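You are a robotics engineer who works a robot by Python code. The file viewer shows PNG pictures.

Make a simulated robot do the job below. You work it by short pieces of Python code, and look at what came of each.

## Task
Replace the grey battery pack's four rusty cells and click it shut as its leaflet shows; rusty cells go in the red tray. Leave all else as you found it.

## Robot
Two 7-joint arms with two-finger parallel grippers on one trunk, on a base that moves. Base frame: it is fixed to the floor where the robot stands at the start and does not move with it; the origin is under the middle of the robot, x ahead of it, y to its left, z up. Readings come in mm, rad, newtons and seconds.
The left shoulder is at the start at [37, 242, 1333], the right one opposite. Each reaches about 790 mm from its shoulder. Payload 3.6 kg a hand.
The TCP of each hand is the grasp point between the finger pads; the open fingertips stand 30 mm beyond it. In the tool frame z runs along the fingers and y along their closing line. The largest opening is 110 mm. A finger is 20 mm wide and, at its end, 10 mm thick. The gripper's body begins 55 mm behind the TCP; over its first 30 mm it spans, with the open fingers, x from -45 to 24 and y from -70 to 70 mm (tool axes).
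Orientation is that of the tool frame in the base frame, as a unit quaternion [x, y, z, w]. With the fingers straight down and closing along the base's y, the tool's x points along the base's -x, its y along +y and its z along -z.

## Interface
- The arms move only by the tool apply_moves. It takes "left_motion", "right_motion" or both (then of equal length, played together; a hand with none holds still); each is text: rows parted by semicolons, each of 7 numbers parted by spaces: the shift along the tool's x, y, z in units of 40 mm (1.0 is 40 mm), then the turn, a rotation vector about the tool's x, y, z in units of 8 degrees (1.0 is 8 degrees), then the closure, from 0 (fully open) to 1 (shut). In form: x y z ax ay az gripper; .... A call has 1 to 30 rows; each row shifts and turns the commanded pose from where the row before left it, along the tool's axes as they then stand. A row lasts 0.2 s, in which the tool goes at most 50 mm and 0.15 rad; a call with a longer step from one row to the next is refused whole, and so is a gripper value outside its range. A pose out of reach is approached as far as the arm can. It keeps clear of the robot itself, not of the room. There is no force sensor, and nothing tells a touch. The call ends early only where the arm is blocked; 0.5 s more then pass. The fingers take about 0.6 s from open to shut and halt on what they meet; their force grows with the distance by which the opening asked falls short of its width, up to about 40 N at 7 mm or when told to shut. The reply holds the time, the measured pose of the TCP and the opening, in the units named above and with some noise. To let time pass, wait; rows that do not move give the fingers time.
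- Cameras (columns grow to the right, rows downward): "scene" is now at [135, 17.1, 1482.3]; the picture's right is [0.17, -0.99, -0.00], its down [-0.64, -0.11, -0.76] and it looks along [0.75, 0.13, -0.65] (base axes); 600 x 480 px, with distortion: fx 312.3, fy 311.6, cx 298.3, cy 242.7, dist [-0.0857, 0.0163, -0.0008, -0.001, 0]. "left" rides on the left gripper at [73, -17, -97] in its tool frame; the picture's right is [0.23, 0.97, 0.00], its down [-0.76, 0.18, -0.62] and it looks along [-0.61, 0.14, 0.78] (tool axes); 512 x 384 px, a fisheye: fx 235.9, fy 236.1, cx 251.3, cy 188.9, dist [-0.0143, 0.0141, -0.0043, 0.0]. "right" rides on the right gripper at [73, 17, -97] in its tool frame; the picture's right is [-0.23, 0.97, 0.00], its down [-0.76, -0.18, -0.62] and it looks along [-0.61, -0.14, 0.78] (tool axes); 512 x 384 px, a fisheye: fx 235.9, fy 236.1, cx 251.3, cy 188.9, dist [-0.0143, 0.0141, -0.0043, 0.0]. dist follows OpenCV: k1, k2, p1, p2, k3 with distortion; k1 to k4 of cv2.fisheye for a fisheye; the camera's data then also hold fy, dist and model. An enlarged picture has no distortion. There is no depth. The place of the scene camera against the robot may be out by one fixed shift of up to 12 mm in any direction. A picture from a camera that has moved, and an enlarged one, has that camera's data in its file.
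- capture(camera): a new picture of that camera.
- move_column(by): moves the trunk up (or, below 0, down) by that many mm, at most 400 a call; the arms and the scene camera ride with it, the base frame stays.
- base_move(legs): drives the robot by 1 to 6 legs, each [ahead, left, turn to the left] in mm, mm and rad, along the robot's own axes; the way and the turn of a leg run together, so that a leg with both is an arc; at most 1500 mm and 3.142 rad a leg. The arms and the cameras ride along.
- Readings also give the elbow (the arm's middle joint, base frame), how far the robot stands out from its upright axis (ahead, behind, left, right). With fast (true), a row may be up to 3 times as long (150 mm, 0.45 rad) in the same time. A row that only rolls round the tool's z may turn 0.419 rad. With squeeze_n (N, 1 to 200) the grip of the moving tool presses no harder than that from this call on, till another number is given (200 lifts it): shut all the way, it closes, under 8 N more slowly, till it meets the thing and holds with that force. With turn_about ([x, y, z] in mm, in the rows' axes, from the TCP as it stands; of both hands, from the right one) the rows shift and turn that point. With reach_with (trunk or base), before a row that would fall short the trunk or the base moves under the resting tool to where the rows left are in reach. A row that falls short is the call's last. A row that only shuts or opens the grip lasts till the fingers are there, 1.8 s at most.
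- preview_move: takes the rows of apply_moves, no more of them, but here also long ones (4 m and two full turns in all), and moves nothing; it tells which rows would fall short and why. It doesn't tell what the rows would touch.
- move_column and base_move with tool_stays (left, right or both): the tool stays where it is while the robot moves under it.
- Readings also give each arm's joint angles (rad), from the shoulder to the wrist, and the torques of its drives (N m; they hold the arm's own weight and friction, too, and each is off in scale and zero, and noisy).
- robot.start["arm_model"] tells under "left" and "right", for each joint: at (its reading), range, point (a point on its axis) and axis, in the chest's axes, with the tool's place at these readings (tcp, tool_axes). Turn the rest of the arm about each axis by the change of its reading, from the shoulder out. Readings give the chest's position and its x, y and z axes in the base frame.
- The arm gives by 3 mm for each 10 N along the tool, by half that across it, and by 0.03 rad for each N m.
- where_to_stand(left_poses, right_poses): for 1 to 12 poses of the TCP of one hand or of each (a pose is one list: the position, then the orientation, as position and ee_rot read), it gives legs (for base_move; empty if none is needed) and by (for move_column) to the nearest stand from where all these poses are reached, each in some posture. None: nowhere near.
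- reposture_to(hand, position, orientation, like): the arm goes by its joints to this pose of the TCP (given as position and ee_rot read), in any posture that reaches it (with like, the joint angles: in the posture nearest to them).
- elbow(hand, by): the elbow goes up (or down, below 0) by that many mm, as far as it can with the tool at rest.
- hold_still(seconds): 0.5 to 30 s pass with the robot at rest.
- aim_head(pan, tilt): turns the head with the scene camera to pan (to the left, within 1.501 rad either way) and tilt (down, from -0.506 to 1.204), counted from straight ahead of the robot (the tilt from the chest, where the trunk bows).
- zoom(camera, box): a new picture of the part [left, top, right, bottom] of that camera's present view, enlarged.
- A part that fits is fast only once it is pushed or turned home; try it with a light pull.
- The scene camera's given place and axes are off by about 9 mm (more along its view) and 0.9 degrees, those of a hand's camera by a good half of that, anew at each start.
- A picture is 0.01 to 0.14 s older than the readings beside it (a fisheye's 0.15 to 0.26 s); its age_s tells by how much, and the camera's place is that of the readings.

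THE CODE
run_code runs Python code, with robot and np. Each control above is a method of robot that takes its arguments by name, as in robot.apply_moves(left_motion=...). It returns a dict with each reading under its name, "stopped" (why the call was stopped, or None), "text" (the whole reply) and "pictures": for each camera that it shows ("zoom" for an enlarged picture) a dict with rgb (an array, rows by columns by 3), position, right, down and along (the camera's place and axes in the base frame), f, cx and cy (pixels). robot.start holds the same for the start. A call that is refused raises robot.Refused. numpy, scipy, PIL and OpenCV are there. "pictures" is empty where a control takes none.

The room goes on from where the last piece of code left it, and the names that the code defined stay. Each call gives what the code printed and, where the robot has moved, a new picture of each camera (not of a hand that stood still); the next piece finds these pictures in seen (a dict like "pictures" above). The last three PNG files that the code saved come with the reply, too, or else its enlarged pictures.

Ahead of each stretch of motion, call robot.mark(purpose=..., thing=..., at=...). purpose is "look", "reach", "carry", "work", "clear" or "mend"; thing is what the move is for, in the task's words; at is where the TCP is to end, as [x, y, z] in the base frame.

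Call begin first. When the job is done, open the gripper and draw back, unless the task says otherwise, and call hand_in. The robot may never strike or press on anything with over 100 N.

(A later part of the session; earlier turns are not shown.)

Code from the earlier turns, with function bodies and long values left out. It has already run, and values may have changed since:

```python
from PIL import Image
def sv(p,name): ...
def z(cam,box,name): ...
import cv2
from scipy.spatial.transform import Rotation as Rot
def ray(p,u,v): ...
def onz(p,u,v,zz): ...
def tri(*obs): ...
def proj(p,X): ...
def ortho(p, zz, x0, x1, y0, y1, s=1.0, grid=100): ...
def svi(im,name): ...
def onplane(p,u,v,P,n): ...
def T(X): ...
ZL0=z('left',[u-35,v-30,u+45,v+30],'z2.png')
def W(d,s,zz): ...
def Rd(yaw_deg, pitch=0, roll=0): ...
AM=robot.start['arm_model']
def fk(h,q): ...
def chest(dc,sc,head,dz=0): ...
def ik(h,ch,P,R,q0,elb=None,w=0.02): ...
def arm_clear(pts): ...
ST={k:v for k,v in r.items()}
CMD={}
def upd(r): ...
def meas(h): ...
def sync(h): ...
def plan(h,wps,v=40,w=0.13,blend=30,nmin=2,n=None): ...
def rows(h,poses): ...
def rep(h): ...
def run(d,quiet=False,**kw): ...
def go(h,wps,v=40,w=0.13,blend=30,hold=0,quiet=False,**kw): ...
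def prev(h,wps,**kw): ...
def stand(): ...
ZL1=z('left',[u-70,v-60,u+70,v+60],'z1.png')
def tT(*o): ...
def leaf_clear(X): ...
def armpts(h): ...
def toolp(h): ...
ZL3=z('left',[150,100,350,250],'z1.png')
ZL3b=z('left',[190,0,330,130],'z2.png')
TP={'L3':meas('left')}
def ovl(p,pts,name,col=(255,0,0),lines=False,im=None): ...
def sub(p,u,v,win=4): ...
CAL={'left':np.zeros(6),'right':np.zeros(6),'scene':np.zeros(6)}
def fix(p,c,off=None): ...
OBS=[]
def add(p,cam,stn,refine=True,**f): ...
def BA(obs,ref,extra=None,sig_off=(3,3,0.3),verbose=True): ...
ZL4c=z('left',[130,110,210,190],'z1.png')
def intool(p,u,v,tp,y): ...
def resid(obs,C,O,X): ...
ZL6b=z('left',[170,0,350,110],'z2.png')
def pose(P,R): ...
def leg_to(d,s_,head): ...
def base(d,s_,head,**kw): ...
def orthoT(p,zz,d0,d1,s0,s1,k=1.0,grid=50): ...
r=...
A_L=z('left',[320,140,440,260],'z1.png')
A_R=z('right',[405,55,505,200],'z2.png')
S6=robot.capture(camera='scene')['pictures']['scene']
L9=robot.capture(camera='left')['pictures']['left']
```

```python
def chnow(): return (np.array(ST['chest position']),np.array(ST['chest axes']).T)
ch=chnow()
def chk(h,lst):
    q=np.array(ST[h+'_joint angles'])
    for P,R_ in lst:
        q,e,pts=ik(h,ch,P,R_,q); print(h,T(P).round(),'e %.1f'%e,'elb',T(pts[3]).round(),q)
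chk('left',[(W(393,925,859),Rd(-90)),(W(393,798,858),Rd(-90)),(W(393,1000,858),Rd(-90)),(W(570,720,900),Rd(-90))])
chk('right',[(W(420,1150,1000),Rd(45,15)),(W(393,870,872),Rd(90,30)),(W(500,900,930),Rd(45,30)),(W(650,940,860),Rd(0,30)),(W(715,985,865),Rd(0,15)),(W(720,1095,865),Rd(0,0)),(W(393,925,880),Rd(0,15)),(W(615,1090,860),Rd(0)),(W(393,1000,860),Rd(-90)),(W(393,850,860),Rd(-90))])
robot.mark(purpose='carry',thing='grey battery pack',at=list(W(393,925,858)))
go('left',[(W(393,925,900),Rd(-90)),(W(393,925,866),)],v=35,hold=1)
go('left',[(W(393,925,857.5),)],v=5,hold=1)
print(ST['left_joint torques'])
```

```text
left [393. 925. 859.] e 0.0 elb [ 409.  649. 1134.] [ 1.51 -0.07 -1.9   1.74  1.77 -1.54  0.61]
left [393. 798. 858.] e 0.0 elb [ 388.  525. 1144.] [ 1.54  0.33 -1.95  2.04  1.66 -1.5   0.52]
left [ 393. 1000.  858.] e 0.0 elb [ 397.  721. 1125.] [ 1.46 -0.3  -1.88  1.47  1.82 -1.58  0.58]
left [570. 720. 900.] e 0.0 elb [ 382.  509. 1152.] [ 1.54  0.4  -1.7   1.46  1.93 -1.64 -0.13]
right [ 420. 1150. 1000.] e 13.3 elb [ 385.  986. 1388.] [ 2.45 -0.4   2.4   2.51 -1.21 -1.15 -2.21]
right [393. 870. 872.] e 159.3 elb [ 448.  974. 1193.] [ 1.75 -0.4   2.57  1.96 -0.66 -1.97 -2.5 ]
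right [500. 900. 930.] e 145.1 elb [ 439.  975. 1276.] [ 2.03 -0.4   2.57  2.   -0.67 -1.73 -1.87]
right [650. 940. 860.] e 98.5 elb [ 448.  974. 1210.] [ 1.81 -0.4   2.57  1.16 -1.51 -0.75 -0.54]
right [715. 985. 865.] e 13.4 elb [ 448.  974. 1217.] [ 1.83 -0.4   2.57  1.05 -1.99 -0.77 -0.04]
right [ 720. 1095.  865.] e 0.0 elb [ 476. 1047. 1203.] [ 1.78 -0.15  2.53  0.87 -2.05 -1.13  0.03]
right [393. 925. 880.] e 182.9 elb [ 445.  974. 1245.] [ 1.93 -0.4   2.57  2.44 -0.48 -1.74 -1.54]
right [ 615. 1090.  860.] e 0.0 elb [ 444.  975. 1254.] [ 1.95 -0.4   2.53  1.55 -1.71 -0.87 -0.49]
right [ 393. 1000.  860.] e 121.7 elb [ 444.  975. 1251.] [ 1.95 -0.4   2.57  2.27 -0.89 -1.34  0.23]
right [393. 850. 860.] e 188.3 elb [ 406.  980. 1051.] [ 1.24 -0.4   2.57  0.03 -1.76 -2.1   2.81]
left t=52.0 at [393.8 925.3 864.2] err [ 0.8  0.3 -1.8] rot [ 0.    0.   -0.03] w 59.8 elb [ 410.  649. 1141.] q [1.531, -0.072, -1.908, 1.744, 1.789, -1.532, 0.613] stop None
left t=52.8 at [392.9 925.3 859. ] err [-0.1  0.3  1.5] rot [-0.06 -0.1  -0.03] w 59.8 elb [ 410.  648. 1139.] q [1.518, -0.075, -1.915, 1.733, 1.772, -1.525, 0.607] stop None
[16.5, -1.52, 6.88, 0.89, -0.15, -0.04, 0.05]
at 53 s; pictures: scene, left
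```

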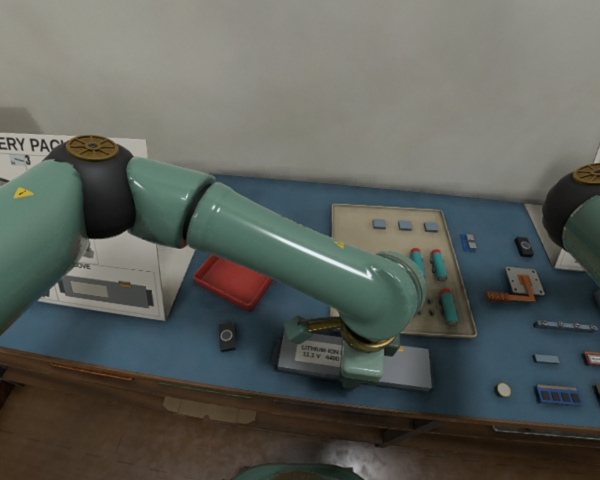

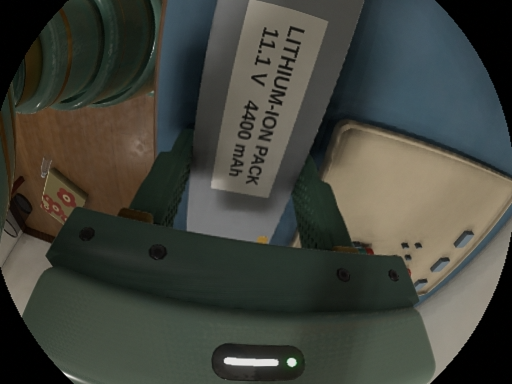

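```python
def chk(h,lst,q=None):
    q=np.array(ST[h+'_joint angles'] if q is None else q); out=[]
    for P,R_ in lst:
        q,e,pts=ik(h,ch,P,R_,q); print(h,T(P).round(),'e %.1f'%e,'elb',T(pts[3]).round(),q); out.append(q)
    return out
LST=[(W(420,1100,1020),Rd(60,20)),(W(393,870,872),Rd(90,30)),(W(500,900,930),Rd(45,30)),(W(650,940,860),Rd(0,30)),(W(715,985,865),Rd(0,15)),(W(720,1095,865),Rd(0,0)),(W(393,925,880),Rd(0,15)),(W(615,1090,860),Rd(0)),(W(393,1000,860),Rd(-90)),(W(393,850,860),Rd(-90))]
qs=chk('right',LST,[1.5,0.3,-1.7,1.8,1.8,-1.5,0.6])
print()
qs2=chk('right',LST,[1.5,0.3,-1.7,1.8,-1.8,1.5,0.6])
print()
qs3=chk('right',LST,[1.3,0.3,-1.2,1.8,0,-2.2,0.6])
x=plan('right',[(W(420,1100,1020),Rd(60,20))])
print(robot.preview_move(right_motion=rows('right',x))['text'])
```

```text
right [ 420. 1100. 1020.] e 16.9 elb [ 278. 1413. 1247.] [ 2.62  1.38 -2.57  2.51  1.95 -1.26  0.48]
right [393. 870. 872.] e 0.0 elb [ 465. 1220. 1153.] [ 1.57  0.54 -2.08  2.23  1.05 -0.84  0.76]
right [500. 900. 930.] e 0.0 elb [ 461. 1240. 1187.] [ 1.68  0.62 -1.95  2.21  1.14 -1.21  1.54]
right [650. 940. 860.] e 0.0 elb [ 472. 1190. 1145.] [ 1.54  0.44 -1.92  1.6   1.18 -1.31  1.98]
right [715. 985. 865.] e 0.0 elb [ 472. 1181. 1136.] [ 1.49  0.42 -1.72  1.15  1.63 -1.32  1.35]
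right [ 720. 1095.  865.] e 0.0 elb [ 464. 1207. 1131.] [ 1.45  0.51 -1.6   0.87  1.96 -1.56  0.98]
right [393. 925. 880.] e 0.0 elb [ 462. 1186. 1105.] [ 1.39  0.43 -1.85  2.31  1.5  -1.96  2.73]
right [ 615. 1090.  860.] e 0.0 elb [ 418. 1293. 1113.] [ 1.3   0.8  -1.47  1.55  1.79 -1.65  1.39]
right [ 393. 1000.  860.] e 66.2 elb [ 468. 1199. 1271.] [ 2.02  0.44 -2.57  2.09  2.02 -0.71  3.  ]
right [393. 850. 860.] e 37.6 elb [ 407.  959. 1330.] [ 2.25 -0.37 -2.57  1.89  2.61 -0.45  3.  ]

right [ 420. 1100. 1020.] e 16.9 elb [ 278. 1413. 1247.] [ 2.62  1.38 -2.57  2.51 -1.89  1.26  2.92]
right [393. 870. 872.] e 44.5 elb [ 476. 1122. 1277.] [ 2.02  0.19 -2.57  2.05 -1.32  0.07  3.  ]
right [500. 900. 930.] e 82.2 elb [ 459. 1174. 1316.] [ 2.17  0.35 -2.57  1.93 -0.81  0.21  3.  ]
right [650. 940. 860.] e 0.0 elb [ 481. 1105. 1251.] [ 1.93  0.14 -2.57  1.6   1.26 -0.79  2.21]
right [715. 985. 865.] e 0.0 elb [ 483. 1156. 1194.] [ 1.73  0.33 -2.21  1.15  1.89 -1.    1.29]
right [ 720. 1095.  865.] e 0.0 elb [ 474. 1196. 1168.] [ 1.63  0.46 -2.06  0.87  2.25 -1.34  0.87]
right [393. 925. 880.] e 0.0 elb [ 479. 1163. 1158.] [ 1.59  0.36 -2.04  2.31  1.45 -1.73  2.76]
right [ 615. 1090.  860.] e 0.0 elb [ 428. 1291. 1143.] [ 1.46  0.8  -1.71  1.55  1.84 -1.49  1.36]
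right [ 393. 1000.  860.] e 66.2 elb [ 468. 1199. 1271.] [ 2.02  0.44 -2.57  2.09  2.02 -0.71  3.  ]
right [393. 850. 860.] e 37.6 elb [ 407.  959. 1330.] [ 2.25 -0.37 -2.57  1.89  2.61 -0.45  3.  ]

right [ 420. 1100. 1020.] e 16.9 elb [ 284. 1346. 1016.] [ 0.39  0.87 -0.01  2.51  2.41 -2.54  1.08]
right [393. 870. 872.] e 0.0 elb [ 240. 1171.  902.] [ 0.25  0.24 -0.65  2.23  1.33 -2.1   0.22]
right [500. 900. 930.] e 0.0 elb [ 264. 1106.  905.] [ 0.35  0.03 -0.45  2.21  1.11 -2.37  0.84]
right [650. 940. 860.] e 0.0 elb [ 333. 1103.  936.] [ 0.59  0.06 -0.48  1.6   0.57 -1.89  1.2 ]
right [715. 985. 865.] e 0.0 elb [ 403. 1094.  994.] [ 0.88  0.05 -0.32  1.15  0.8  -1.98  1.05]
right [ 720. 1095.  865.] e 0.0 elb [ 434. 1132. 1032.] [ 1.02  0.17 -0.16  0.87  0.99 -2.17  0.91]
right [393. 925. 880.] e 0.0 elb [ 375. 1200.  978.] [ 0.81  0.44 -1.31  2.31  1.62 -2.6   2.72]
right [ 615. 1090.  860.] e 0.0 elb [ 383. 1260. 1018.] [ 0.85  0.62 -0.74  1.55  1.65 -2.17  1.47]
right [ 393. 1000.  860.] e 11.1 elb [ 122. 1001.  919.] [-0.08 -0.4  -0.16  2.33  0.8  -2.86  2.82]
right [393. 850. 860.] e 27.1 elb [139. 989. 921.] [-0.01 -0.4  -0.54  2.03  0.57 -2.57  3.  ]
right hand would fall short: row 8, 9 (row 8: joint 4 at its end (1 is at the shoulder); short by 26.0 mm and 0.087 rad; the last pose is in reach with the trunk moved by 100.0 mm; with reach_with the robot looks for a place from which the rows are in reach)
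at 53 s; pictures: scene
```

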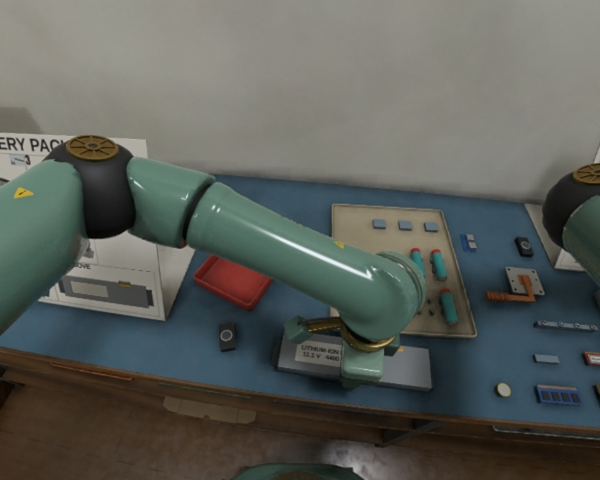

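```python
q0=np.array(ST['right_joint angles'])
def jpath(h,q0,q1,n=9):
    for t in np.linspace(0,1,n):
        pts,tc,Rt=fk(h,q0+(q1-q0)*t); cp,cR=ch
        print('  tcp',T(cp+cR@tc).round(),'wrist',T(cp+cR@pts[5]).round(),'elb',T(cp+cR@pts[3]).round(),'z',T(cR@Rt[:,2]).round(2))
print('shoulder',T(ch[0]+ch[1]@np.array(AM['right']['point'][1])))
for like in ([1.5,0.6,-1.9,2.2,1.2,-1.2,1.0],[0.6,0.4,-0.8,2.2,1.3,-2.3,0.5]):
    q1,e,pts=ik('right',ch,W(470,1010,950),Rd(70,25),np.array(like));print(q1,e); jpath('right',q0,q1)
for wps in ([(W(520,1250,960),Rd(10,35)),(W(480,1020,930),Rd(60,35)),(W(393,880,900),Rd(90,30))],
            [(W(560,1200,980),Rd(10,45)),(W(520,1000,930),Rd(45,45)),(W(393,880,900),Rd(90,30))],
            [(W(480,1020,950),Rd(60,30)),(W(393,880,900),Rd(90,30))]):
    prev('right',wps)
```

```text
shoulder [ 171.57 1121.55 1203.51]
[ 1.64  1.09 -1.83  2.35  1.52 -1.11  0.55] 0.000776011377898088
  tcp [ 518. 1388. 1051.] wrist [ 519. 1388. 1241.] elb [ 473. 1130. 1119.] z [-0. -0. -1.]
  tcp [ 566. 1432. 1202.] wrist [ 490. 1353. 1357.] elb [ 475. 1163. 1139.] z [ 0.4   0.42 -0.82]
  tcp [ 594. 1399. 1359.] wrist [ 465. 1282. 1432.] elb [ 473. 1192. 1157.] z [ 0.68  0.62 -0.39]
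  tcp [ 615. 1291. 1465.] wrist [ 452. 1195. 1459.] elb [ 467. 1220. 1171.] z [0.86 0.51 0.03]
  tcp [ 637. 1148. 1476.] wrist [ 453. 1115. 1439.] elb [ 458. 1247. 1181.] z [0.96 0.17 0.2 ]
  tcp [ 651. 1026. 1387.] wrist [ 464. 1059. 1380.] elb [ 445. 1274. 1187.] z [ 0.98 -0.17  0.04]
  tcp [ 638.  966. 1233.] wrist [ 474. 1038. 1297.] elb [ 427. 1302. 1189.] z [ 0.86 -0.38 -0.33]
  tcp [ 577.  971. 1071.] wrist [ 469. 1050. 1206.] elb [ 404. 1331. 1189.] z [ 0.57 -0.42 -0.71]
  tcp [ 470. 1010.  950.] wrist [ 443. 1085. 1122.] elb [ 375. 1359. 1186.] z [ 0.14 -0.4  -0.91]
[ 0.48  0.72 -0.45  2.35  1.74 -2.09  0.61] 0.0004074252327356609
  tcp [ 518. 1388. 1051.] wrist [ 519. 1388. 1241.] elb [ 473. 1130. 1119.] z [-0. -0. -1.]
  tcp [ 540. 1424. 1093.] wrist [ 502. 1376. 1273.] elb [ 463. 1153. 1092.] z [ 0.2   0.25 -0.95]
  tcp [ 570. 1429. 1144.] wrist [ 495. 1346. 1297.] elb [ 449. 1176. 1068.] z [ 0.4   0.44 -0.81]
  tcp [ 607. 1397. 1185.] wrist [ 496. 1303. 1307.] elb [ 431. 1198. 1045.] z [ 0.58  0.49 -0.64]
  tcp [ 642. 1330. 1198.] wrist [ 501. 1253. 1299.] elb [ 411. 1219. 1026.] z [ 0.74  0.4  -0.53]
  tcp [ 659. 1239. 1172.] wrist [ 503. 1202. 1272.] elb [ 387. 1239. 1009.] z [ 0.82  0.2  -0.53]
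  tcp [ 642. 1143. 1109.] wrist [ 496. 1154. 1230.] elb [ 362. 1260.  997.] z [ 0.77 -0.05 -0.64]
  tcp [ 579. 1062. 1026.] wrist [ 477. 1114. 1178.] elb [ 334. 1280.  988.] z [ 0.54 -0.27 -0.8 ]
  tcp [ 470. 1010.  950.] wrist [ 443. 1085. 1122.] elb [ 306. 1300.  984.] z [ 0.14 -0.4  -0.91]
17 right hand would fall short: row 11, 12, 13, 14, 15, 16, 17 (row 11: joint 2, 3 at its end (1 is at the shoulder); short by 24.0 mm and 0.087 rad; the last pose is in reach with the trunk moved by 250.0 mm; with reach_with the robot looks for a place from which the rows are in reach)
19 right hand would fall short: row 10, 11, 12, 13, 14, 15, 16, 17, 18, 19 (row 10: joint 2, 3 at its end (1 is at the shoulder); short by 27.0 mm and 0.07 rad; the last pose is in reach with the trunk moved by 250.0 mm; with reach_with the robot looks for a place from which the rows are in reach)
15 right hand would fall short: row 9, 10, 11, 12, 13, 14, 15 (row 9: joint 2, 3 at its end (1 is at the shoulder); short by 35.0 mm and 0.087 rad; the last pose is in reach with the trunk moved by 250.0 mm; with reach_with the robot looks for a place from which the rows are in reach)
at 53 s; pictures: scene
```

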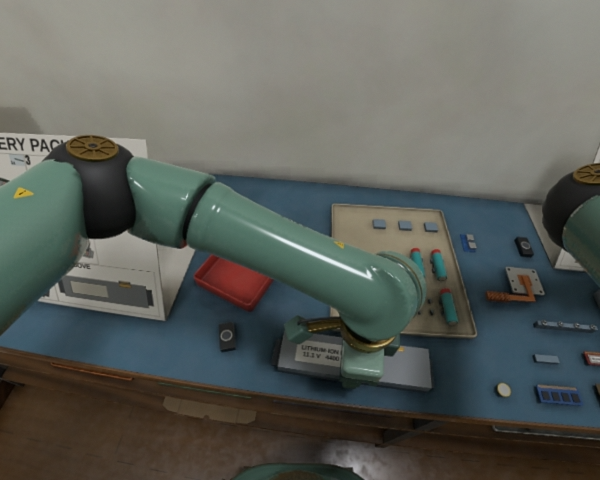

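```python
robot.mark(purpose='clear',thing='grey battery pack',at=list(W(393,925,905)))
p_,R_,g=CMD['left']
run({'left':[(p_,R_,76.)]},squeeze_n=200)
B_L1=z('left',[150,100,350,250],'a.png'); TP['B1']=meas('left')
robot.mark(purpose='reach',thing="battery pack's tab",at=list(W(393,799,858)))
go('left',[(W(393,922,905),None,76),(W(393,850,912),None,40),(W(393,790,895),None,0)],v=35,hold=2)
upd(robot.hold_still(seconds=0.5)); TP['B2']=meas('left')
B_L2=z('left',[170,60,330,220],'z1.png')
B_L2b=z('left',[190,150,300,260],'z2.png')
B_S2=z('scene',[260,315,440,410],'z3.png')
```

```text
left t=53.6 at [394.4 925.  856.1] err [ 1.4  0.  -1.4] rot [-0.06 -0.1  -0.03] w 75.4 elb [ 408.  652. 1136.] q [1.513, -0.073, -1.916, 1.731, 1.765, -1.522, 0.606] stop None
left t=55.5 at [394.6 791.  893.6] err [ 1.6  1.  -1.4] rot [ 0.1  -0.06 -0.18] w 0.2 elb [ 388.  520. 1169.] q [1.627, 0.372, -1.916, 2.117, 1.759, -1.541, 0.531] stop None
at 56 s; pictures: scene, left, z1.png, z2.png, z3.png
```

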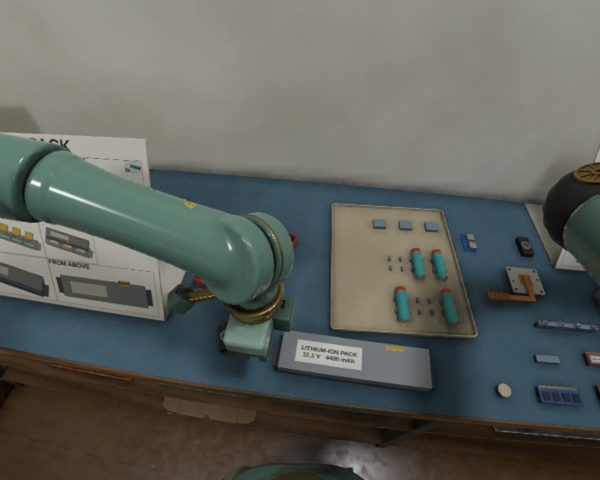

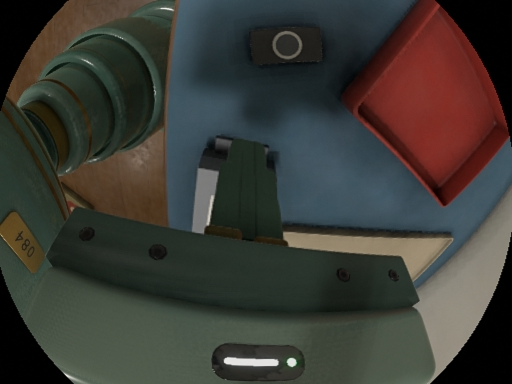

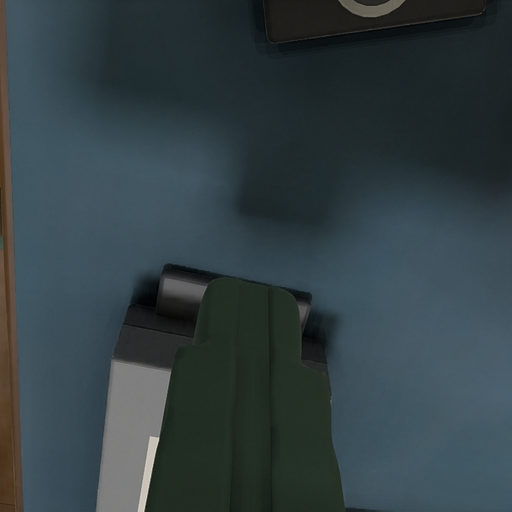

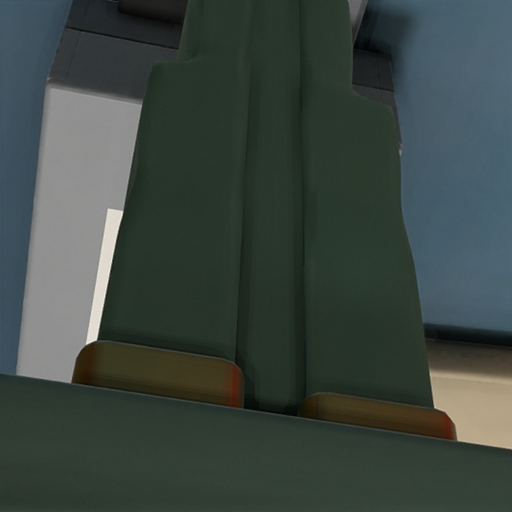

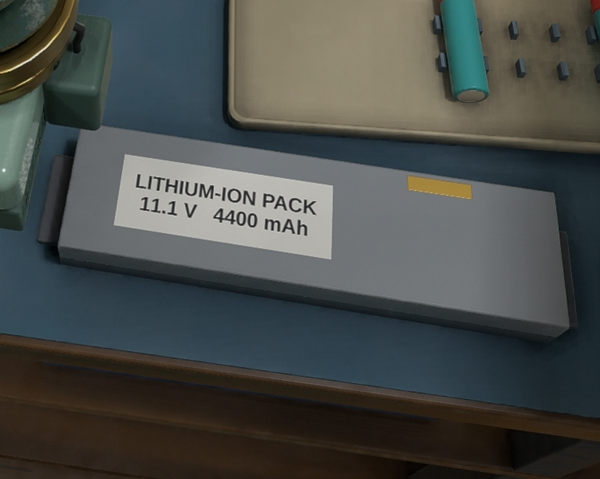

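```python
B_L2c=z('left',[222,120,282,180],'z1.png')
svi(cv2.resize(np.clip(ZL3['rgb'][190:300,350:460]*1.8,0,255).astype('uint8'),None,fx=5,fy=5,interpolation=cv2.INTER_CUBIC),'z2.png')
svi(np.clip(B_L2c['rgb']*2.0,0,255).astype('uint8'),'z1.png')
B_L2d=z('left',[185,125,245,185],'z3.png');svi(np.clip(B_L2d['rgb']*2.0,0,255).astype('uint8'),'z3.png')
```

```text
at 56 s; pictures: z2.png, z1.png, z3.png
```

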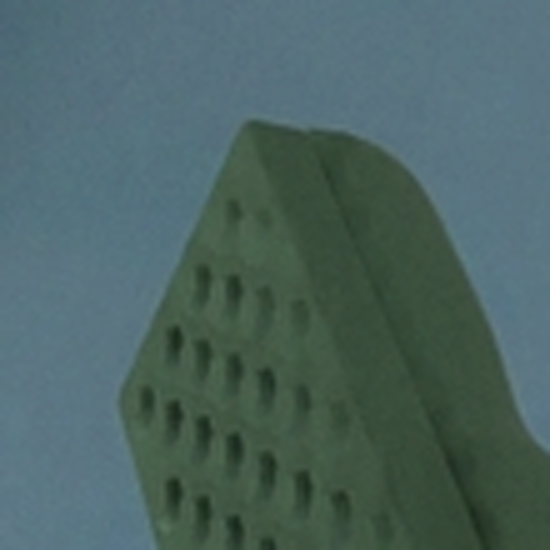

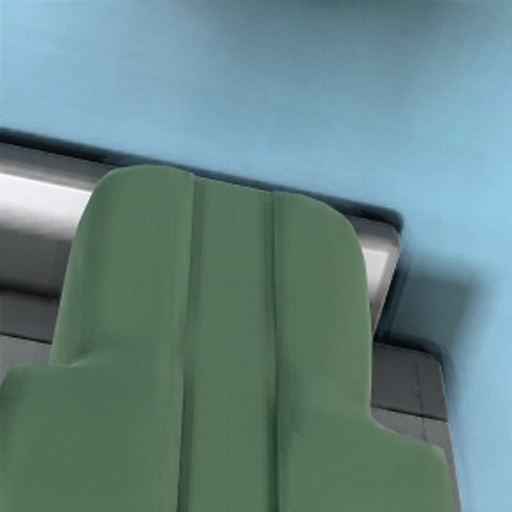

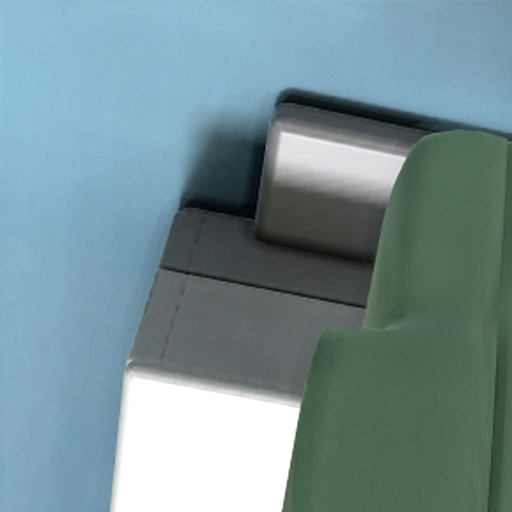

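```python
FING={'left':[(ZL3,TP['L3'],(399.2,213.6),1,39),(ZL3,TP['L3'],(373.4,270),-1,39),(ZL4c,TP['L4'],(358,158),1,-39),(ZL4c,TP['L4'],(353,315),-1,-39),(B_L2c,TP['B2'],(233,182.5),1,0)],'right':[]}
def fing_res(h,c,a=9.0):
    e=[]
    for p,(P_,R_),uv,sx,y in FING[h]:
        e.append((proj(fix(p,c),P_+R_@np.array([sx*a,y,30]))[0]-uv)/(p['f']/140*0.3))
    return np.concatenate(e) if e else np.zeros(0)
OB1=[o for o in OBS if o[1] is not ZL3 and o[1] is not ZL3b and o[1] is not ZL0 and o[1] is not ZL1 and o[0] not in('NR','FR')]
for a in (8,9,10):
    print('a',a)
    C,O,X=BA(OB1,1,extra=lambda C,O,X:fing_res('left',C['left'],a)); print(fing_res('left',C['left'],a).round(1))
```

```text
a 8
rms 0.09 max 0.2 lNR
left [ 3.78  0.34  6.21  0.1  -0.16 -0.34] sd [0.47 0.37 1.02 0.1  0.19 0.3 ]
off {}
lFL [663.8 174.8 844.3]
lFR [664.9 274.5 848.5]
lNL [628.7 176.3 848.8]
lNR [631.3 275.6 848.3]
plate [598.3 183.4 821.3]
[-2.4  0.1  1.  -6.6 -0.1  1.3 -0.7 -9.3  2.9  5. ]
a 9
rms 0.09 max 0.2 lFL
left [ 3.64 -0.55  6.44  0.1  -0.15 -0.24] sd [0.43 0.35 0.66 0.09 0.18 0.27]
off {}
lFL [663.5 174.3 844. ]
lFR [664.7 274.1 847.8]
lNL [628.6 175.7 848. ]
lNR [631.  275.1 847.5]
plate [598.2 182.8 820.4]
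[-0.7 -0.1  0.3 -1.6  0.   1.2 -0.8 -3.3  3.9  4.9]
a 10
rms 0.09 max 0.2 lNR
left [ 3.89 -0.57  5.76  0.09 -0.26  0.01] sd [0.44 0.35 0.63 0.1  0.18 0.22]
off {}
lFL [663.6 174.1 845.5]
lFR [664.6 273.8 848.2]
lNL [628.9 175.3 848.8]
lNR [630.9 274.7 848. ]
plate [598.5 182.1 821. ]
[-0.2 -3.2 -1.2  0.4  0.4 -0.9 -0.5  0.4  4.3  2.3]
at 56 s; pictures: none, as the robot has not moved
```

```python
CAL['left']=C['left'].copy()
qd=fix(B_L2d,CAL['left']);qc=fix(B_L2c,CAL['left'])
for zt in (818.5,821.5,824.5):
    print(zt,'bot',T(onz(qd,183,209,zt)).round(1),'seam',T(onz(qd,160,268,zt+13)).round(1),'top',T(onz(qd,127,368,zt+29.5)).round(1),'tab',T(onz(qd,281,103,zt)).round(1),T(onz(qd,272,125,zt+3)).round(1),T(onz(qd,256,237,zt+3)).round(1))
    print('   far bot',T(onz(qc,437,353,zt)).round(1),'seam',T(onz(qc,446,420,zt+13)).round(1),'tab',T(onz(qc,399,235,zt+3)).round(1),'label',T(onz(fix(B_L2b,CAL['left']),107,209,zt+29.5)).round(1))
P_,R_=TP['L6']
print('label NL in tool',R_.T@(onz(fix(ZL6b,CAL['left']),*sub(ZL6b,223,109),848)-P_))
print('held lNR',T(onz(fix(B_L1,CAL['left']),*sub(B_L1,167,292,8),848)),TP['B1'][0])
print([T(onz(B_S2,*uv,850)).round(1) for uv in ((59,245),(80,129),(555,194),(569,327),(114,226))])
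```

```text
818.5 bot [364.3 817.1 818.5] seam [364.1 816.2 831.5] top [364.1 816.6 848. ] tab [372.3 803.6 818.5] [371.9 804.6 821.5] [371.9 816.8 821.5]
   far bot [422.3 816.6 818.5] seam [422.1 816.2 831.5] tab [414.3 803.  821.5] label [376.3 840.5 848. ]
821.5 bot [364.6 815.3 821.5] seam [364.5 814.3 834.5] top [364.5 814.5 851. ] tab [372.5 802.1 821.5] [372.1 803.  824.5] [372.1 815.1 824.5]
   far bot [421.6 814.9 821.5] seam [421.3 814.4 834.5] tab [413.7 801.5 824.5] label [376.4 837.9 851. ]
824.5 bot [364.9 813.6 824.5] seam [364.8 812.5 837.5] top [364.9 812.4 854. ] tab [372.6 800.6 824.5] [372.3 801.5 827.5] [372.3 813.3 827.5]
   far bot [420.8 813.2 824.5] seam [420.5 812.5 837.5] tab [413.1 800.  827.5] label [376.5 835.3 854. ]
label NL in tool [ 84.78 -15.09  10.81]
held lNR [377.35 936.96 848.  ] [ 714.7 -707.4  856.1]
[array([369.3, 817.9, 850. ]), array([426.4, 818.2, 850. ]), array([ 426.1, 1050.8,  850. ]), array([ 366.2, 1049.5,  850. ]), array([381.5, 842.1, 850. ])]
at 56 s; pictures: none, as the robot has not moved
```

```python
ZT=818.5
robot.mark(purpose='work',thing="battery pack's tab",at=list(W(393,804.5,851)))
go('left',[(W(391.7,802.5,880),),(W(391.7,803.3,858),)],v=15,hold=1)
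print(ST['left_joint torques'])
go('left',[(W(391.7,803.3,847),)],v=4,hold=1)
print(ST['left_joint torques'])
upd(robot.hold_still(seconds=0.5)); rep('left'); TP['B3']=meas('left')
B_L3=z('left',[170,90,330,250],'z1.png')
```

```text
left t=57.2 at [391.4 802.6 856.5] err [-0.3 -0.7 -1.5] rot [ 0.25 -0.03 -0.18] w 0.2 elb [ 390.  533. 1144.] q [1.539, 0.316, -1.95, 2.039, 1.665, -1.511, 0.532] stop None
[15.79, -0.02, 6.62, 2.14, 0.01, -0.05, -0.01]
left t=58.3 at [392.  803.2 855.5] err [ 0.3 -0.1  8.5] rot [ 0.19 -0.13 -0.18] w 0.2 elb [ 389.  531. 1142.] q [1.531, 0.316, -1.95, 2.03, 1.656, -1.508, 0.525] stop None
[8.28, -1.11, 1.53, -0.13, 0.06, 0.69, 0.02]
left t=58.8 at [392.  803.3 855.5] err [ 0.3 -0.   8.5] rot [ 0.19 -0.13 -0.18] w 0.2 elb [ 389.  531. 1142.] q [1.532, 0.316, -1.95, 2.032, 1.656, -1.508, 0.527] stop None
at 59 s; pictures: scene, left, z1.png
```

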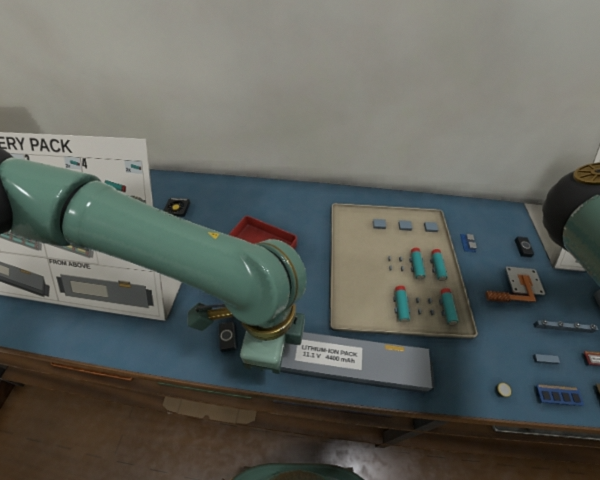

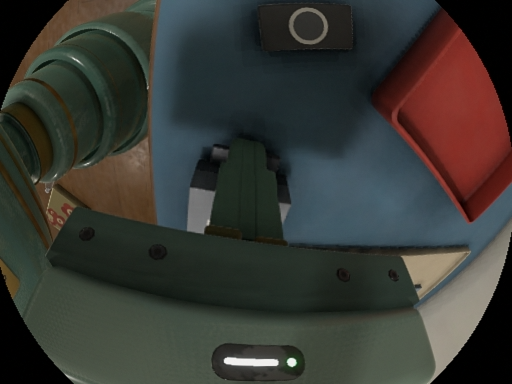

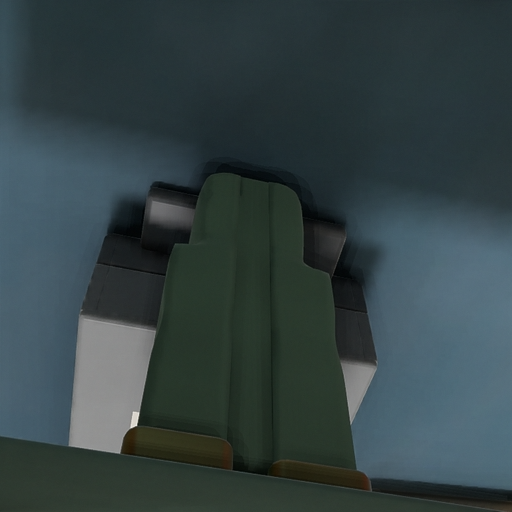

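```python
q3=fix(B_L3,CAL['left'])
print('seam',tT((qd,160,268),(q3,97,264)),'top',tT((qd,127,368),(q3,81,314)),'far seam',tT((qc,446,420),(q3,367,314)),'tab',tT((qd,272,125),(q3,149,196)))
for zt in (818.5,820.5,822.5):
    print(zt,'bot',T(onz(q3,107,234,zt)).round(1),'seam',T(onz(q3,97,264,zt+13)).round(1),T(onz(q3,367,314,zt+13)).round(1),'top',T(onz(q3,81,314,zt+29.5)).round(1),T(onz(q3,378,366,zt+29.5)).round(1),'tab',T(onz(q3,149,196,zt+3)).round(1))
P1=W(470,1030,950);R1_=Rd(70,25)
q1,e,pts=ik('right',ch,P1,R1_,np.array([0.6,0.4,-0.8,2.2,1.3,-2.3,0.5]));print(q1,e)
robot.mark(purpose='reach',thing="battery pack's lid",at=list(W(393,885,868)))
try:
    r=upd(robot.reposture_to(hand='right',position=[float(v) for v in P1],orientation=[float(v) for v in Rot.from_matrix(R1_).as_quat()],like=[float(v) for v in q1]))
    CMD['right']=(P1,R1_,110.); rep('right'); rep('left')
except robot.Refused as ex: print('refused',ex)
```

```text
seam (array([363.9, 820.4, 824.9]), [0.5, 0.5]) top (array([363.9, 820.5, 842.5]), [0.5, 0.5]) far seam (array([419.8, 809.5, 841.5]), [0.6, 0.6]) tab (array([371.2, 816.8, 797.6]), [0.6, 0.6])
818.5 bot [365.  816.6 818.5] seam [365.2 815.8 831.5] [423.8 816.1 831.5] top [365.3 816.1 848. ] [424.  816.4 848. ] tab [373.2 803.4 821.5]
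820.5 bot [365.3 815.3 820.5] seam [365.5 814.4 833.5] [423.  814.7 833.5] top [365.6 814.4 850. ] [423.2 814.8 850. ] tab [373.3 802.3 823.5]
822.5 bot [365.5 814.  822.5] seam [365.7 813.  835.5] [422.3 813.3 835.5] top [365.9 812.7 852. ] [422.3 813.1 852. ] tab [373.4 801.2 825.5]
[ 0.42  0.76 -0.37  2.36  1.77 -2.07  0.55] 0.0005082515056252043
right t=61.7 at [ 468.9 1029.5  949.6] err [-1.1 -0.5 -0.4] rot [-0.17 -0.13 -0.15] w 110.1 elb [ 298. 1325. 1002.] q [0.461, 0.819, -0.429, 2.363, 1.749, -1.988, 0.538] stop None
left t=61.7 at [392.  803.2 855.5] err [ 0.3 -0.1  8.5] rot [ 0.19 -0.13 -0.18] w 0.2 elb [ 390.  532. 1139.] q [1.532, 0.316, -1.95, 2.032, 1.656, -1.51, 0.527] stop None
at 62 s; pictures: scene, right
```

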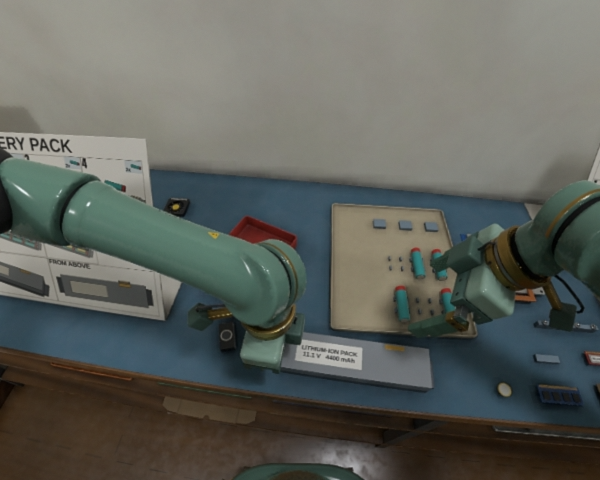

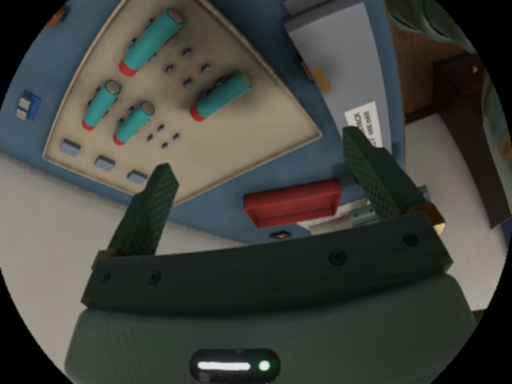

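```python
upd(robot.hold_still(seconds=0.5)); TP['R1']=meas('right'); print(ST['right_gripper_width'])
def zb(cam,box,name,gain=1.0):
    p=z(cam,box,name)
    if gain!=1: svi(np.clip(p['rgb']*gain,0,255).astype('uint8'),name)
    return p
C_R1=zb('right',[135,140,205,210],'a.png',2);C_R2=zb('right',[320,110,390,180],'b.png',2)
svi(np.hstack([np.array(Image.open('a.png')),np.array(Image.open('b.png'))]),'z1.png')
C_R3=zb('right',[280,0,400,150],'z2.png',1.3)
C_R4=zb('right',[55,70,200,195],'z3.png',1.3)
C_R5=zb('right',[110,0,260,130],'a.png',1.3)
C_S=zb('scene',[360,205,480,330],'b.png',1.3)
```

```text
110.1
at 62 s; pictures: scene, z3.png, a.png, b.png
```

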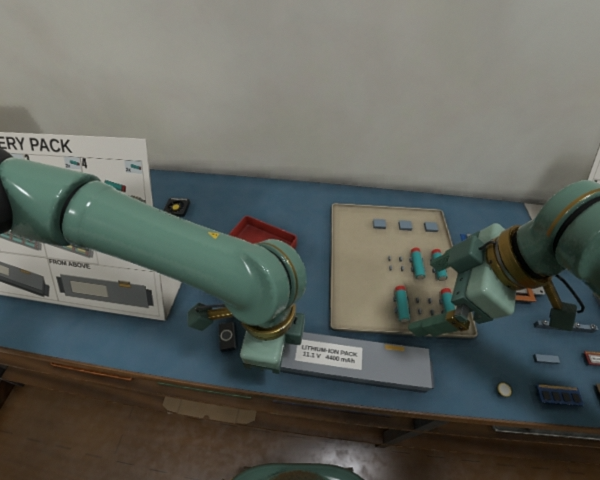

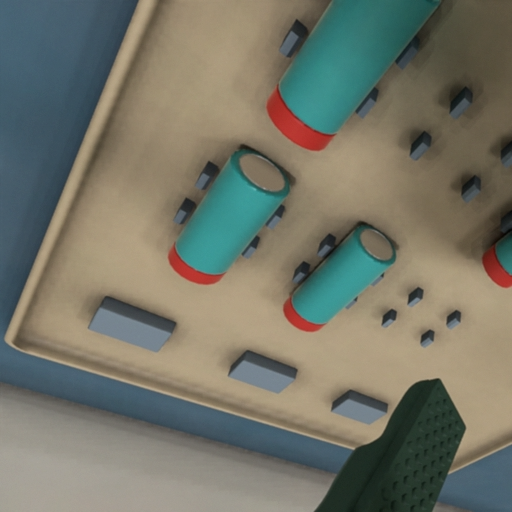

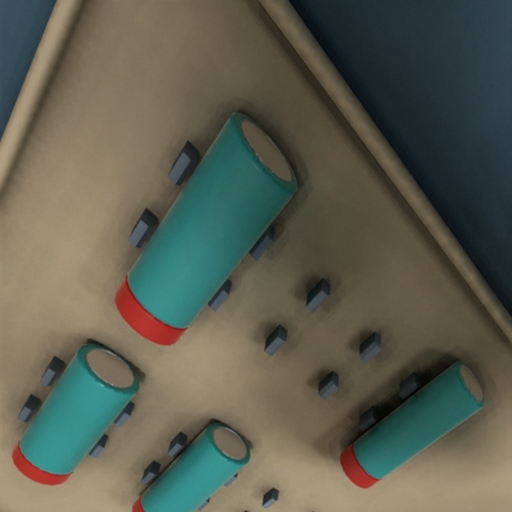

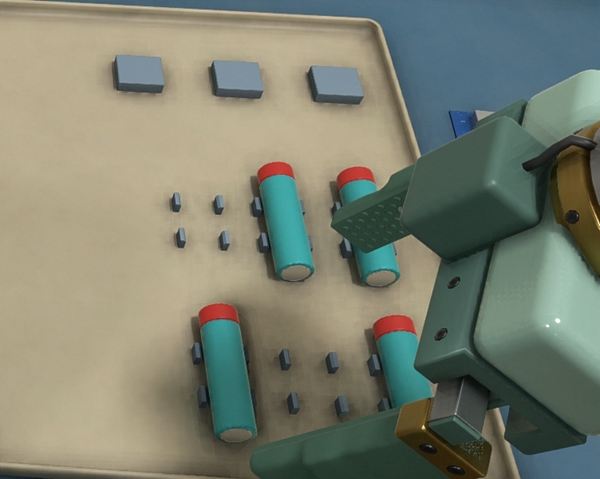

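```python
def show(p,name,gain=1.0): svi(np.clip(p['rgb']*gain,0,255).astype('uint8'),name)
svi(np.hstack([np.clip(C_R1['rgb']*2.,0,255),np.clip(C_R2['rgb']*2.,0,255)]).astype('uint8'),'z1.png')
show(C_R3,'z2.png',1.3)
show(A_L,'z3.png',1.3)
```

```text
at 62 s; pictures: z1.png, z2.png, z3.png
```

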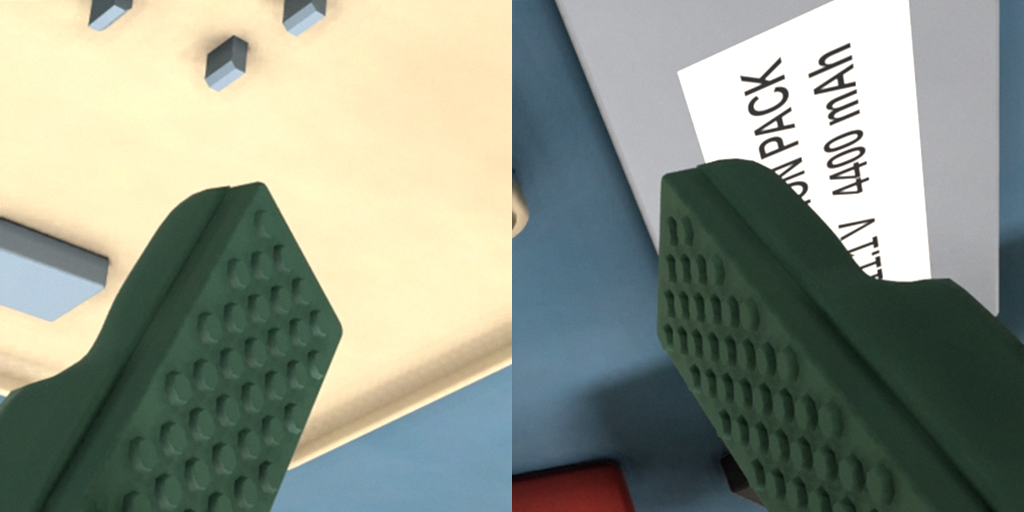

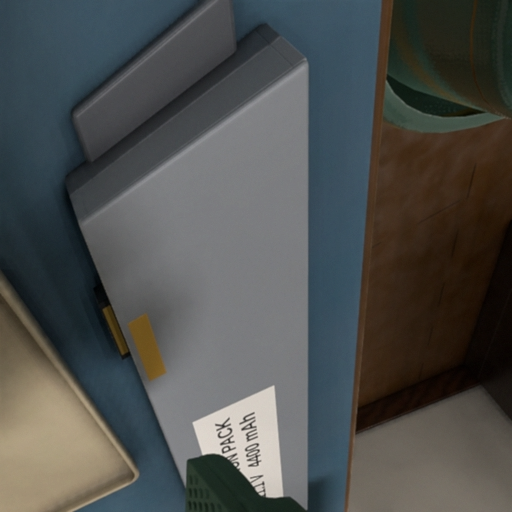

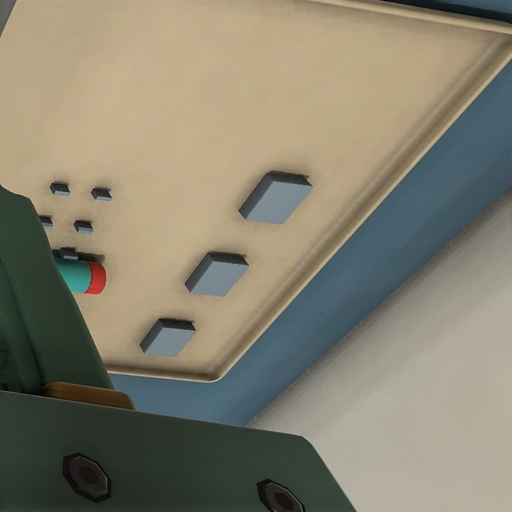

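```python
def crop(p,x0,y0,x1,y1,k=4,gain=1.3):
    im=np.clip(p['rgb'][y0:y1,x0:x1]*gain,0,255).astype('uint8')
    im=cv2.resize(im,None,fx=k,fy=k,interpolation=cv2.INTER_CUBIC)
    for x in range((x0//20+1)*20,x1,20): cv2.putText(im,str(x),(int((x-x0+.5)*k)-10,10),0,0.35,(255,255,0),1); cv2.line(im,(int((x-x0+.5)*k),12),(int((x-x0+.5)*k),18),(255,255,0),1)
    for y in range((y0//20+1)*20,y1,20): cv2.putText(im,str(y),(0,int((y-y0+.5)*k)+4),0,0.35,(255,255,0),1); cv2.line(im,(24,int((y-y0+.5)*k)),(30,int((y-y0+.5)*k)),(255,255,0),1)
    return im
svi(crop(A_L,130,160,330,370),'z1.png'); svi(crop(C_R4,80,285,400,435,3),'z2.png'); svi(crop(C_S,100,40,380,120,4),'z3.png')
```

```text
at 62 s; pictures: z1.png, z2.png, z3.png
```

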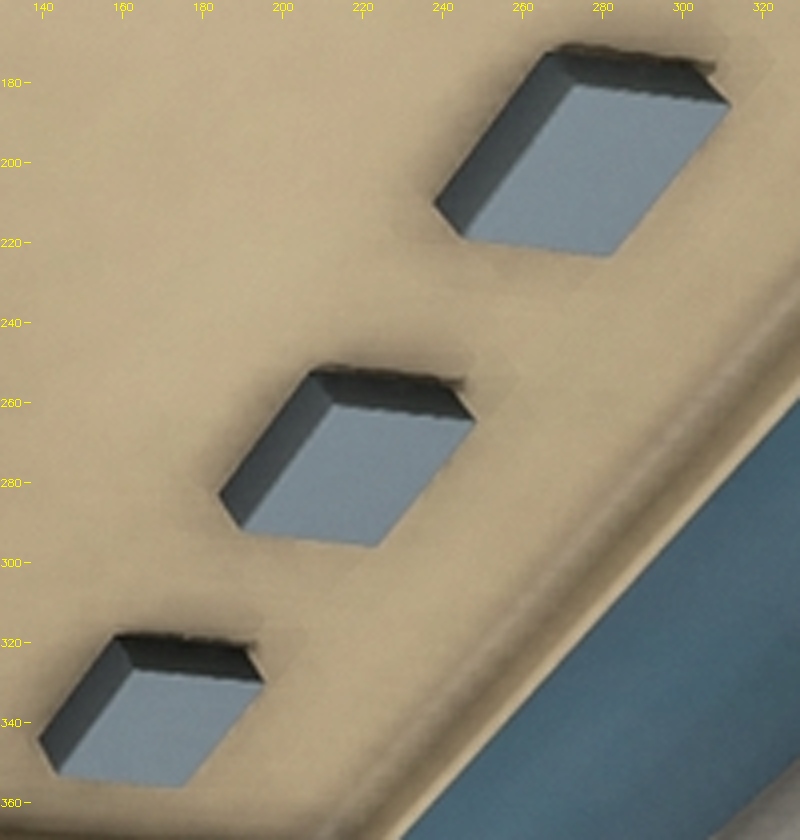

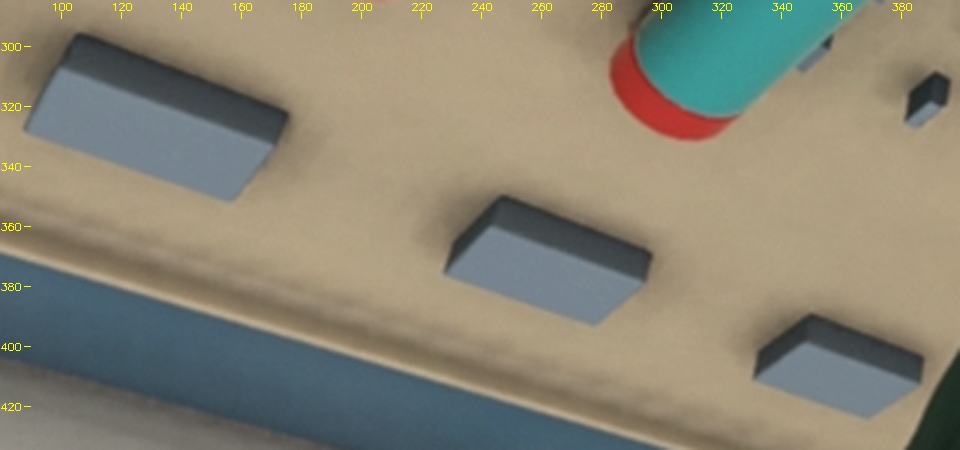

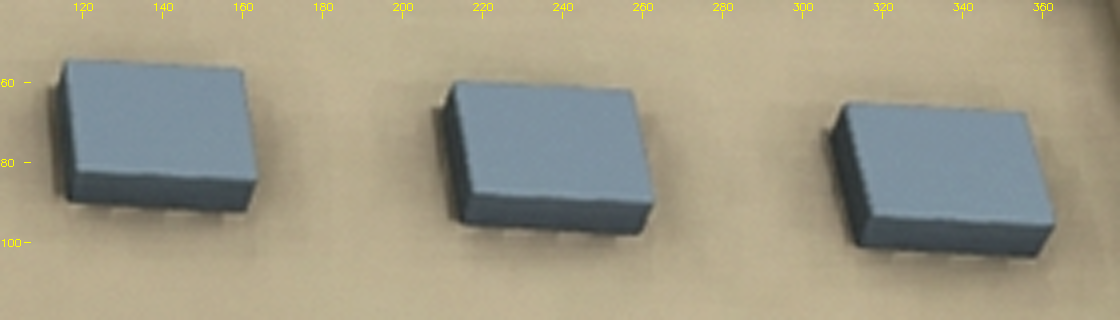

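```python
OBS=[]
def addc(p,cam,x0,y0,k,**f):
    for n_,(u,v) in f.items(): OBS.append((n_,p,cam,2,x0+u/k-.5,y0+v/k-.5))
addc(A_L,'left',130,160,4,s1NL=(573,83),s1FL=(732,104),s1FR=(613,258),s1NR=(465,238),s2NL=(333,402),s2FL=(477,421),s2FR=(377,547),s2NR=(241,530),s3NL=(133,668),s3FL=(266,683),s3FR=(184,788),s3NR=(57,774))
addc(C_R4,'right',80,285,3,s3NR=(61,66),s3NL=(276,146),s3FL=(232,202),s3FR=(23,128),s2NR=(494,222),s2NL=(648,280),s2FL=(596,326),s2FR=(443,272),s1NR=(808,338),s1NL=(922,383),s1FL=(869,419),s1FR=(753,377))
addc(C_S,'scene',100,40,4,s1FL=(66,59),s1FR=(243,69),s1NR=(257,179),s1NL=(78,171),s2FL=(455,80),s2FR=(632,90),s2NR=(654,202),s2NL=(473,192),s3FL=(846,102),s3FR=(1025,112),s3NR=(1055,224),s3NL=(872,216))
add(C_R2,'right',2,lFR=(165,71)); add(C_R3,'right',2,lFR=(193,423),lNR=(274,386),cFR=(128,322),cNR=(147,313),cNL=(165,374),cFL=(150,380))
add(B_S2,'scene',2,lFL=(124,154),lFR=(333,185),lNR=(331,259),lNL=(114,226),cFL=(408,176),cFR=(471,184),cNR=(471,199),cNL=(408,191))
add(B_L2b,'left',2,lNL=(107,209))
u,v=sub(B_L1,167,292,8); OBS.append(('lNR',B_L1,'left',2,u,v)); u,v=sub(B_L1,299,314,8); OBS.append(('lFR',B_L1,'left',2,u,v))
OBS=[o for o in OBS if o[0]!='lFL']
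FING['right']=[(C_R1,TP['R1'],(261,182),1,-55),(C_R1,TP['R1'],(343,331),-1,-55),(C_R2,TP['R1'],(151,175),1,55),(C_R2,TP['R1'],(145,335),-1,55)]
FING['left']=FING['left'][:4]
def ex(C,O,X): return np.r_[fing_res('left',C['left'],9.6),fing_res('right',C['right'],9.6)]
C,O,X=BA(OBS,2,extra=ex); print(ex(C,O,X).round(1))
```

```text
rms 0.44 max 3.4 lFR
left [ 2.18 -1.34  5.61 -0.15  0.36 -0.04] sd [0.73 0.67 0.66 0.25 0.26 0.18]
right [-3.48 -1.04  3.    0.11  0.19 -0.  ] sd [0.83 0.71 0.41 0.28 0.28 0.16]
scene [-4.69  3.8   8.38 -0.36 -0.36 -0.31] sd [3.59 4.87 3.34 0.43 0.38 0.31]
off {}
cFL [420.9 971.9 848.9]
cFR [ 421.6 1001.5  848.8]
cNL [414.6 972.  849.1]
cNR [ 414.5 1001.   847.8]
lFR [410.6 935.8 848.5]
lNL [376.7 836.  852.7]
lNR [376.9 936.2 848.7]
s1FL [704.8 956.3 830.1]
s1FR [707.5 981.6 829.6]
s1NL [683.3 958.3 829.8]
s1NR [686.  983.1 829.6]
s2FL [ 709.4 1011.7  829.9]
s2FR [ 711.9 1037.1  829.4]
s2NL [ 688.1 1013.4  829.4]
s2NR [ 690.6 1038.6  829.1]
s3FL [ 714.1 1067.1  829.7]
s3FR [ 716.8 1092.5  829. ]
s3NL [ 692.6 1068.8  829.6]
s3NR [ 695.3 1094.1  829.2]
[-0.5 -1.  -0.8  0.1  1.   0.8 -0.2 -0.4  0.2  0.1 -0.   0.6 -0.5 -0.5
  0.   0.6]
at 62 s; pictures: none, as the robot has not moved
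```

```python
for k in C: CAL[k]=C[k].copy()
XS=X
wps=[(W(400,925,915),Rd(88,30),80),(W(393.7,884,884),Rd(90,30),76),(W(393.7,876,869),)]
prev('right',wps,v=30)
robot.mark(purpose='reach',thing="battery pack's lid",at=list(W(393.7,876,869)))
go('right',wps,v=30,blend=15,hold=1)
upd(robot.hold_still(seconds=0.5)); rep('right'); rep('left'); TP['R2']=meas('right')
D_R1=zb('right',[160,90,360,260],'z1.png',1.3)
D_S1=zb('scene',[220,270,400,410],'z2.png',1.3)
```

```text
8 every row is in reach
right t=64.5 at [393.4 876.5 868.1] err [-0.3  0.5 -0.9] rot [-0.24 -0.13  0.15] w 76.0 elb [ 269. 1208.  916.] q [0.353, 0.379, -0.764, 2.227, 1.335, -1.944, 0.253] stop None
right t=65.0 at [393.3 876.6 868. ] err [-0.4  0.6 -1. ] rot [-0.27  0.03  0.19] w 76.0 elb [ 269. 1208.  916.] q [0.353, 0.379, -0.764, 2.227, 1.335, -1.944, 0.253] stop None
left t=65.0 at [392.  803.2 855.5] err [ 0.3 -0.1  8.5] rot [ 0.19 -0.13 -0.18] w 0.2 elb [ 388.  533. 1139.] q [1.531, 0.316, -1.95, 2.03, 1.655, -1.508, 0.525] stop None
at 65 s; pictures: scene, right, z1.png, z2.png
```

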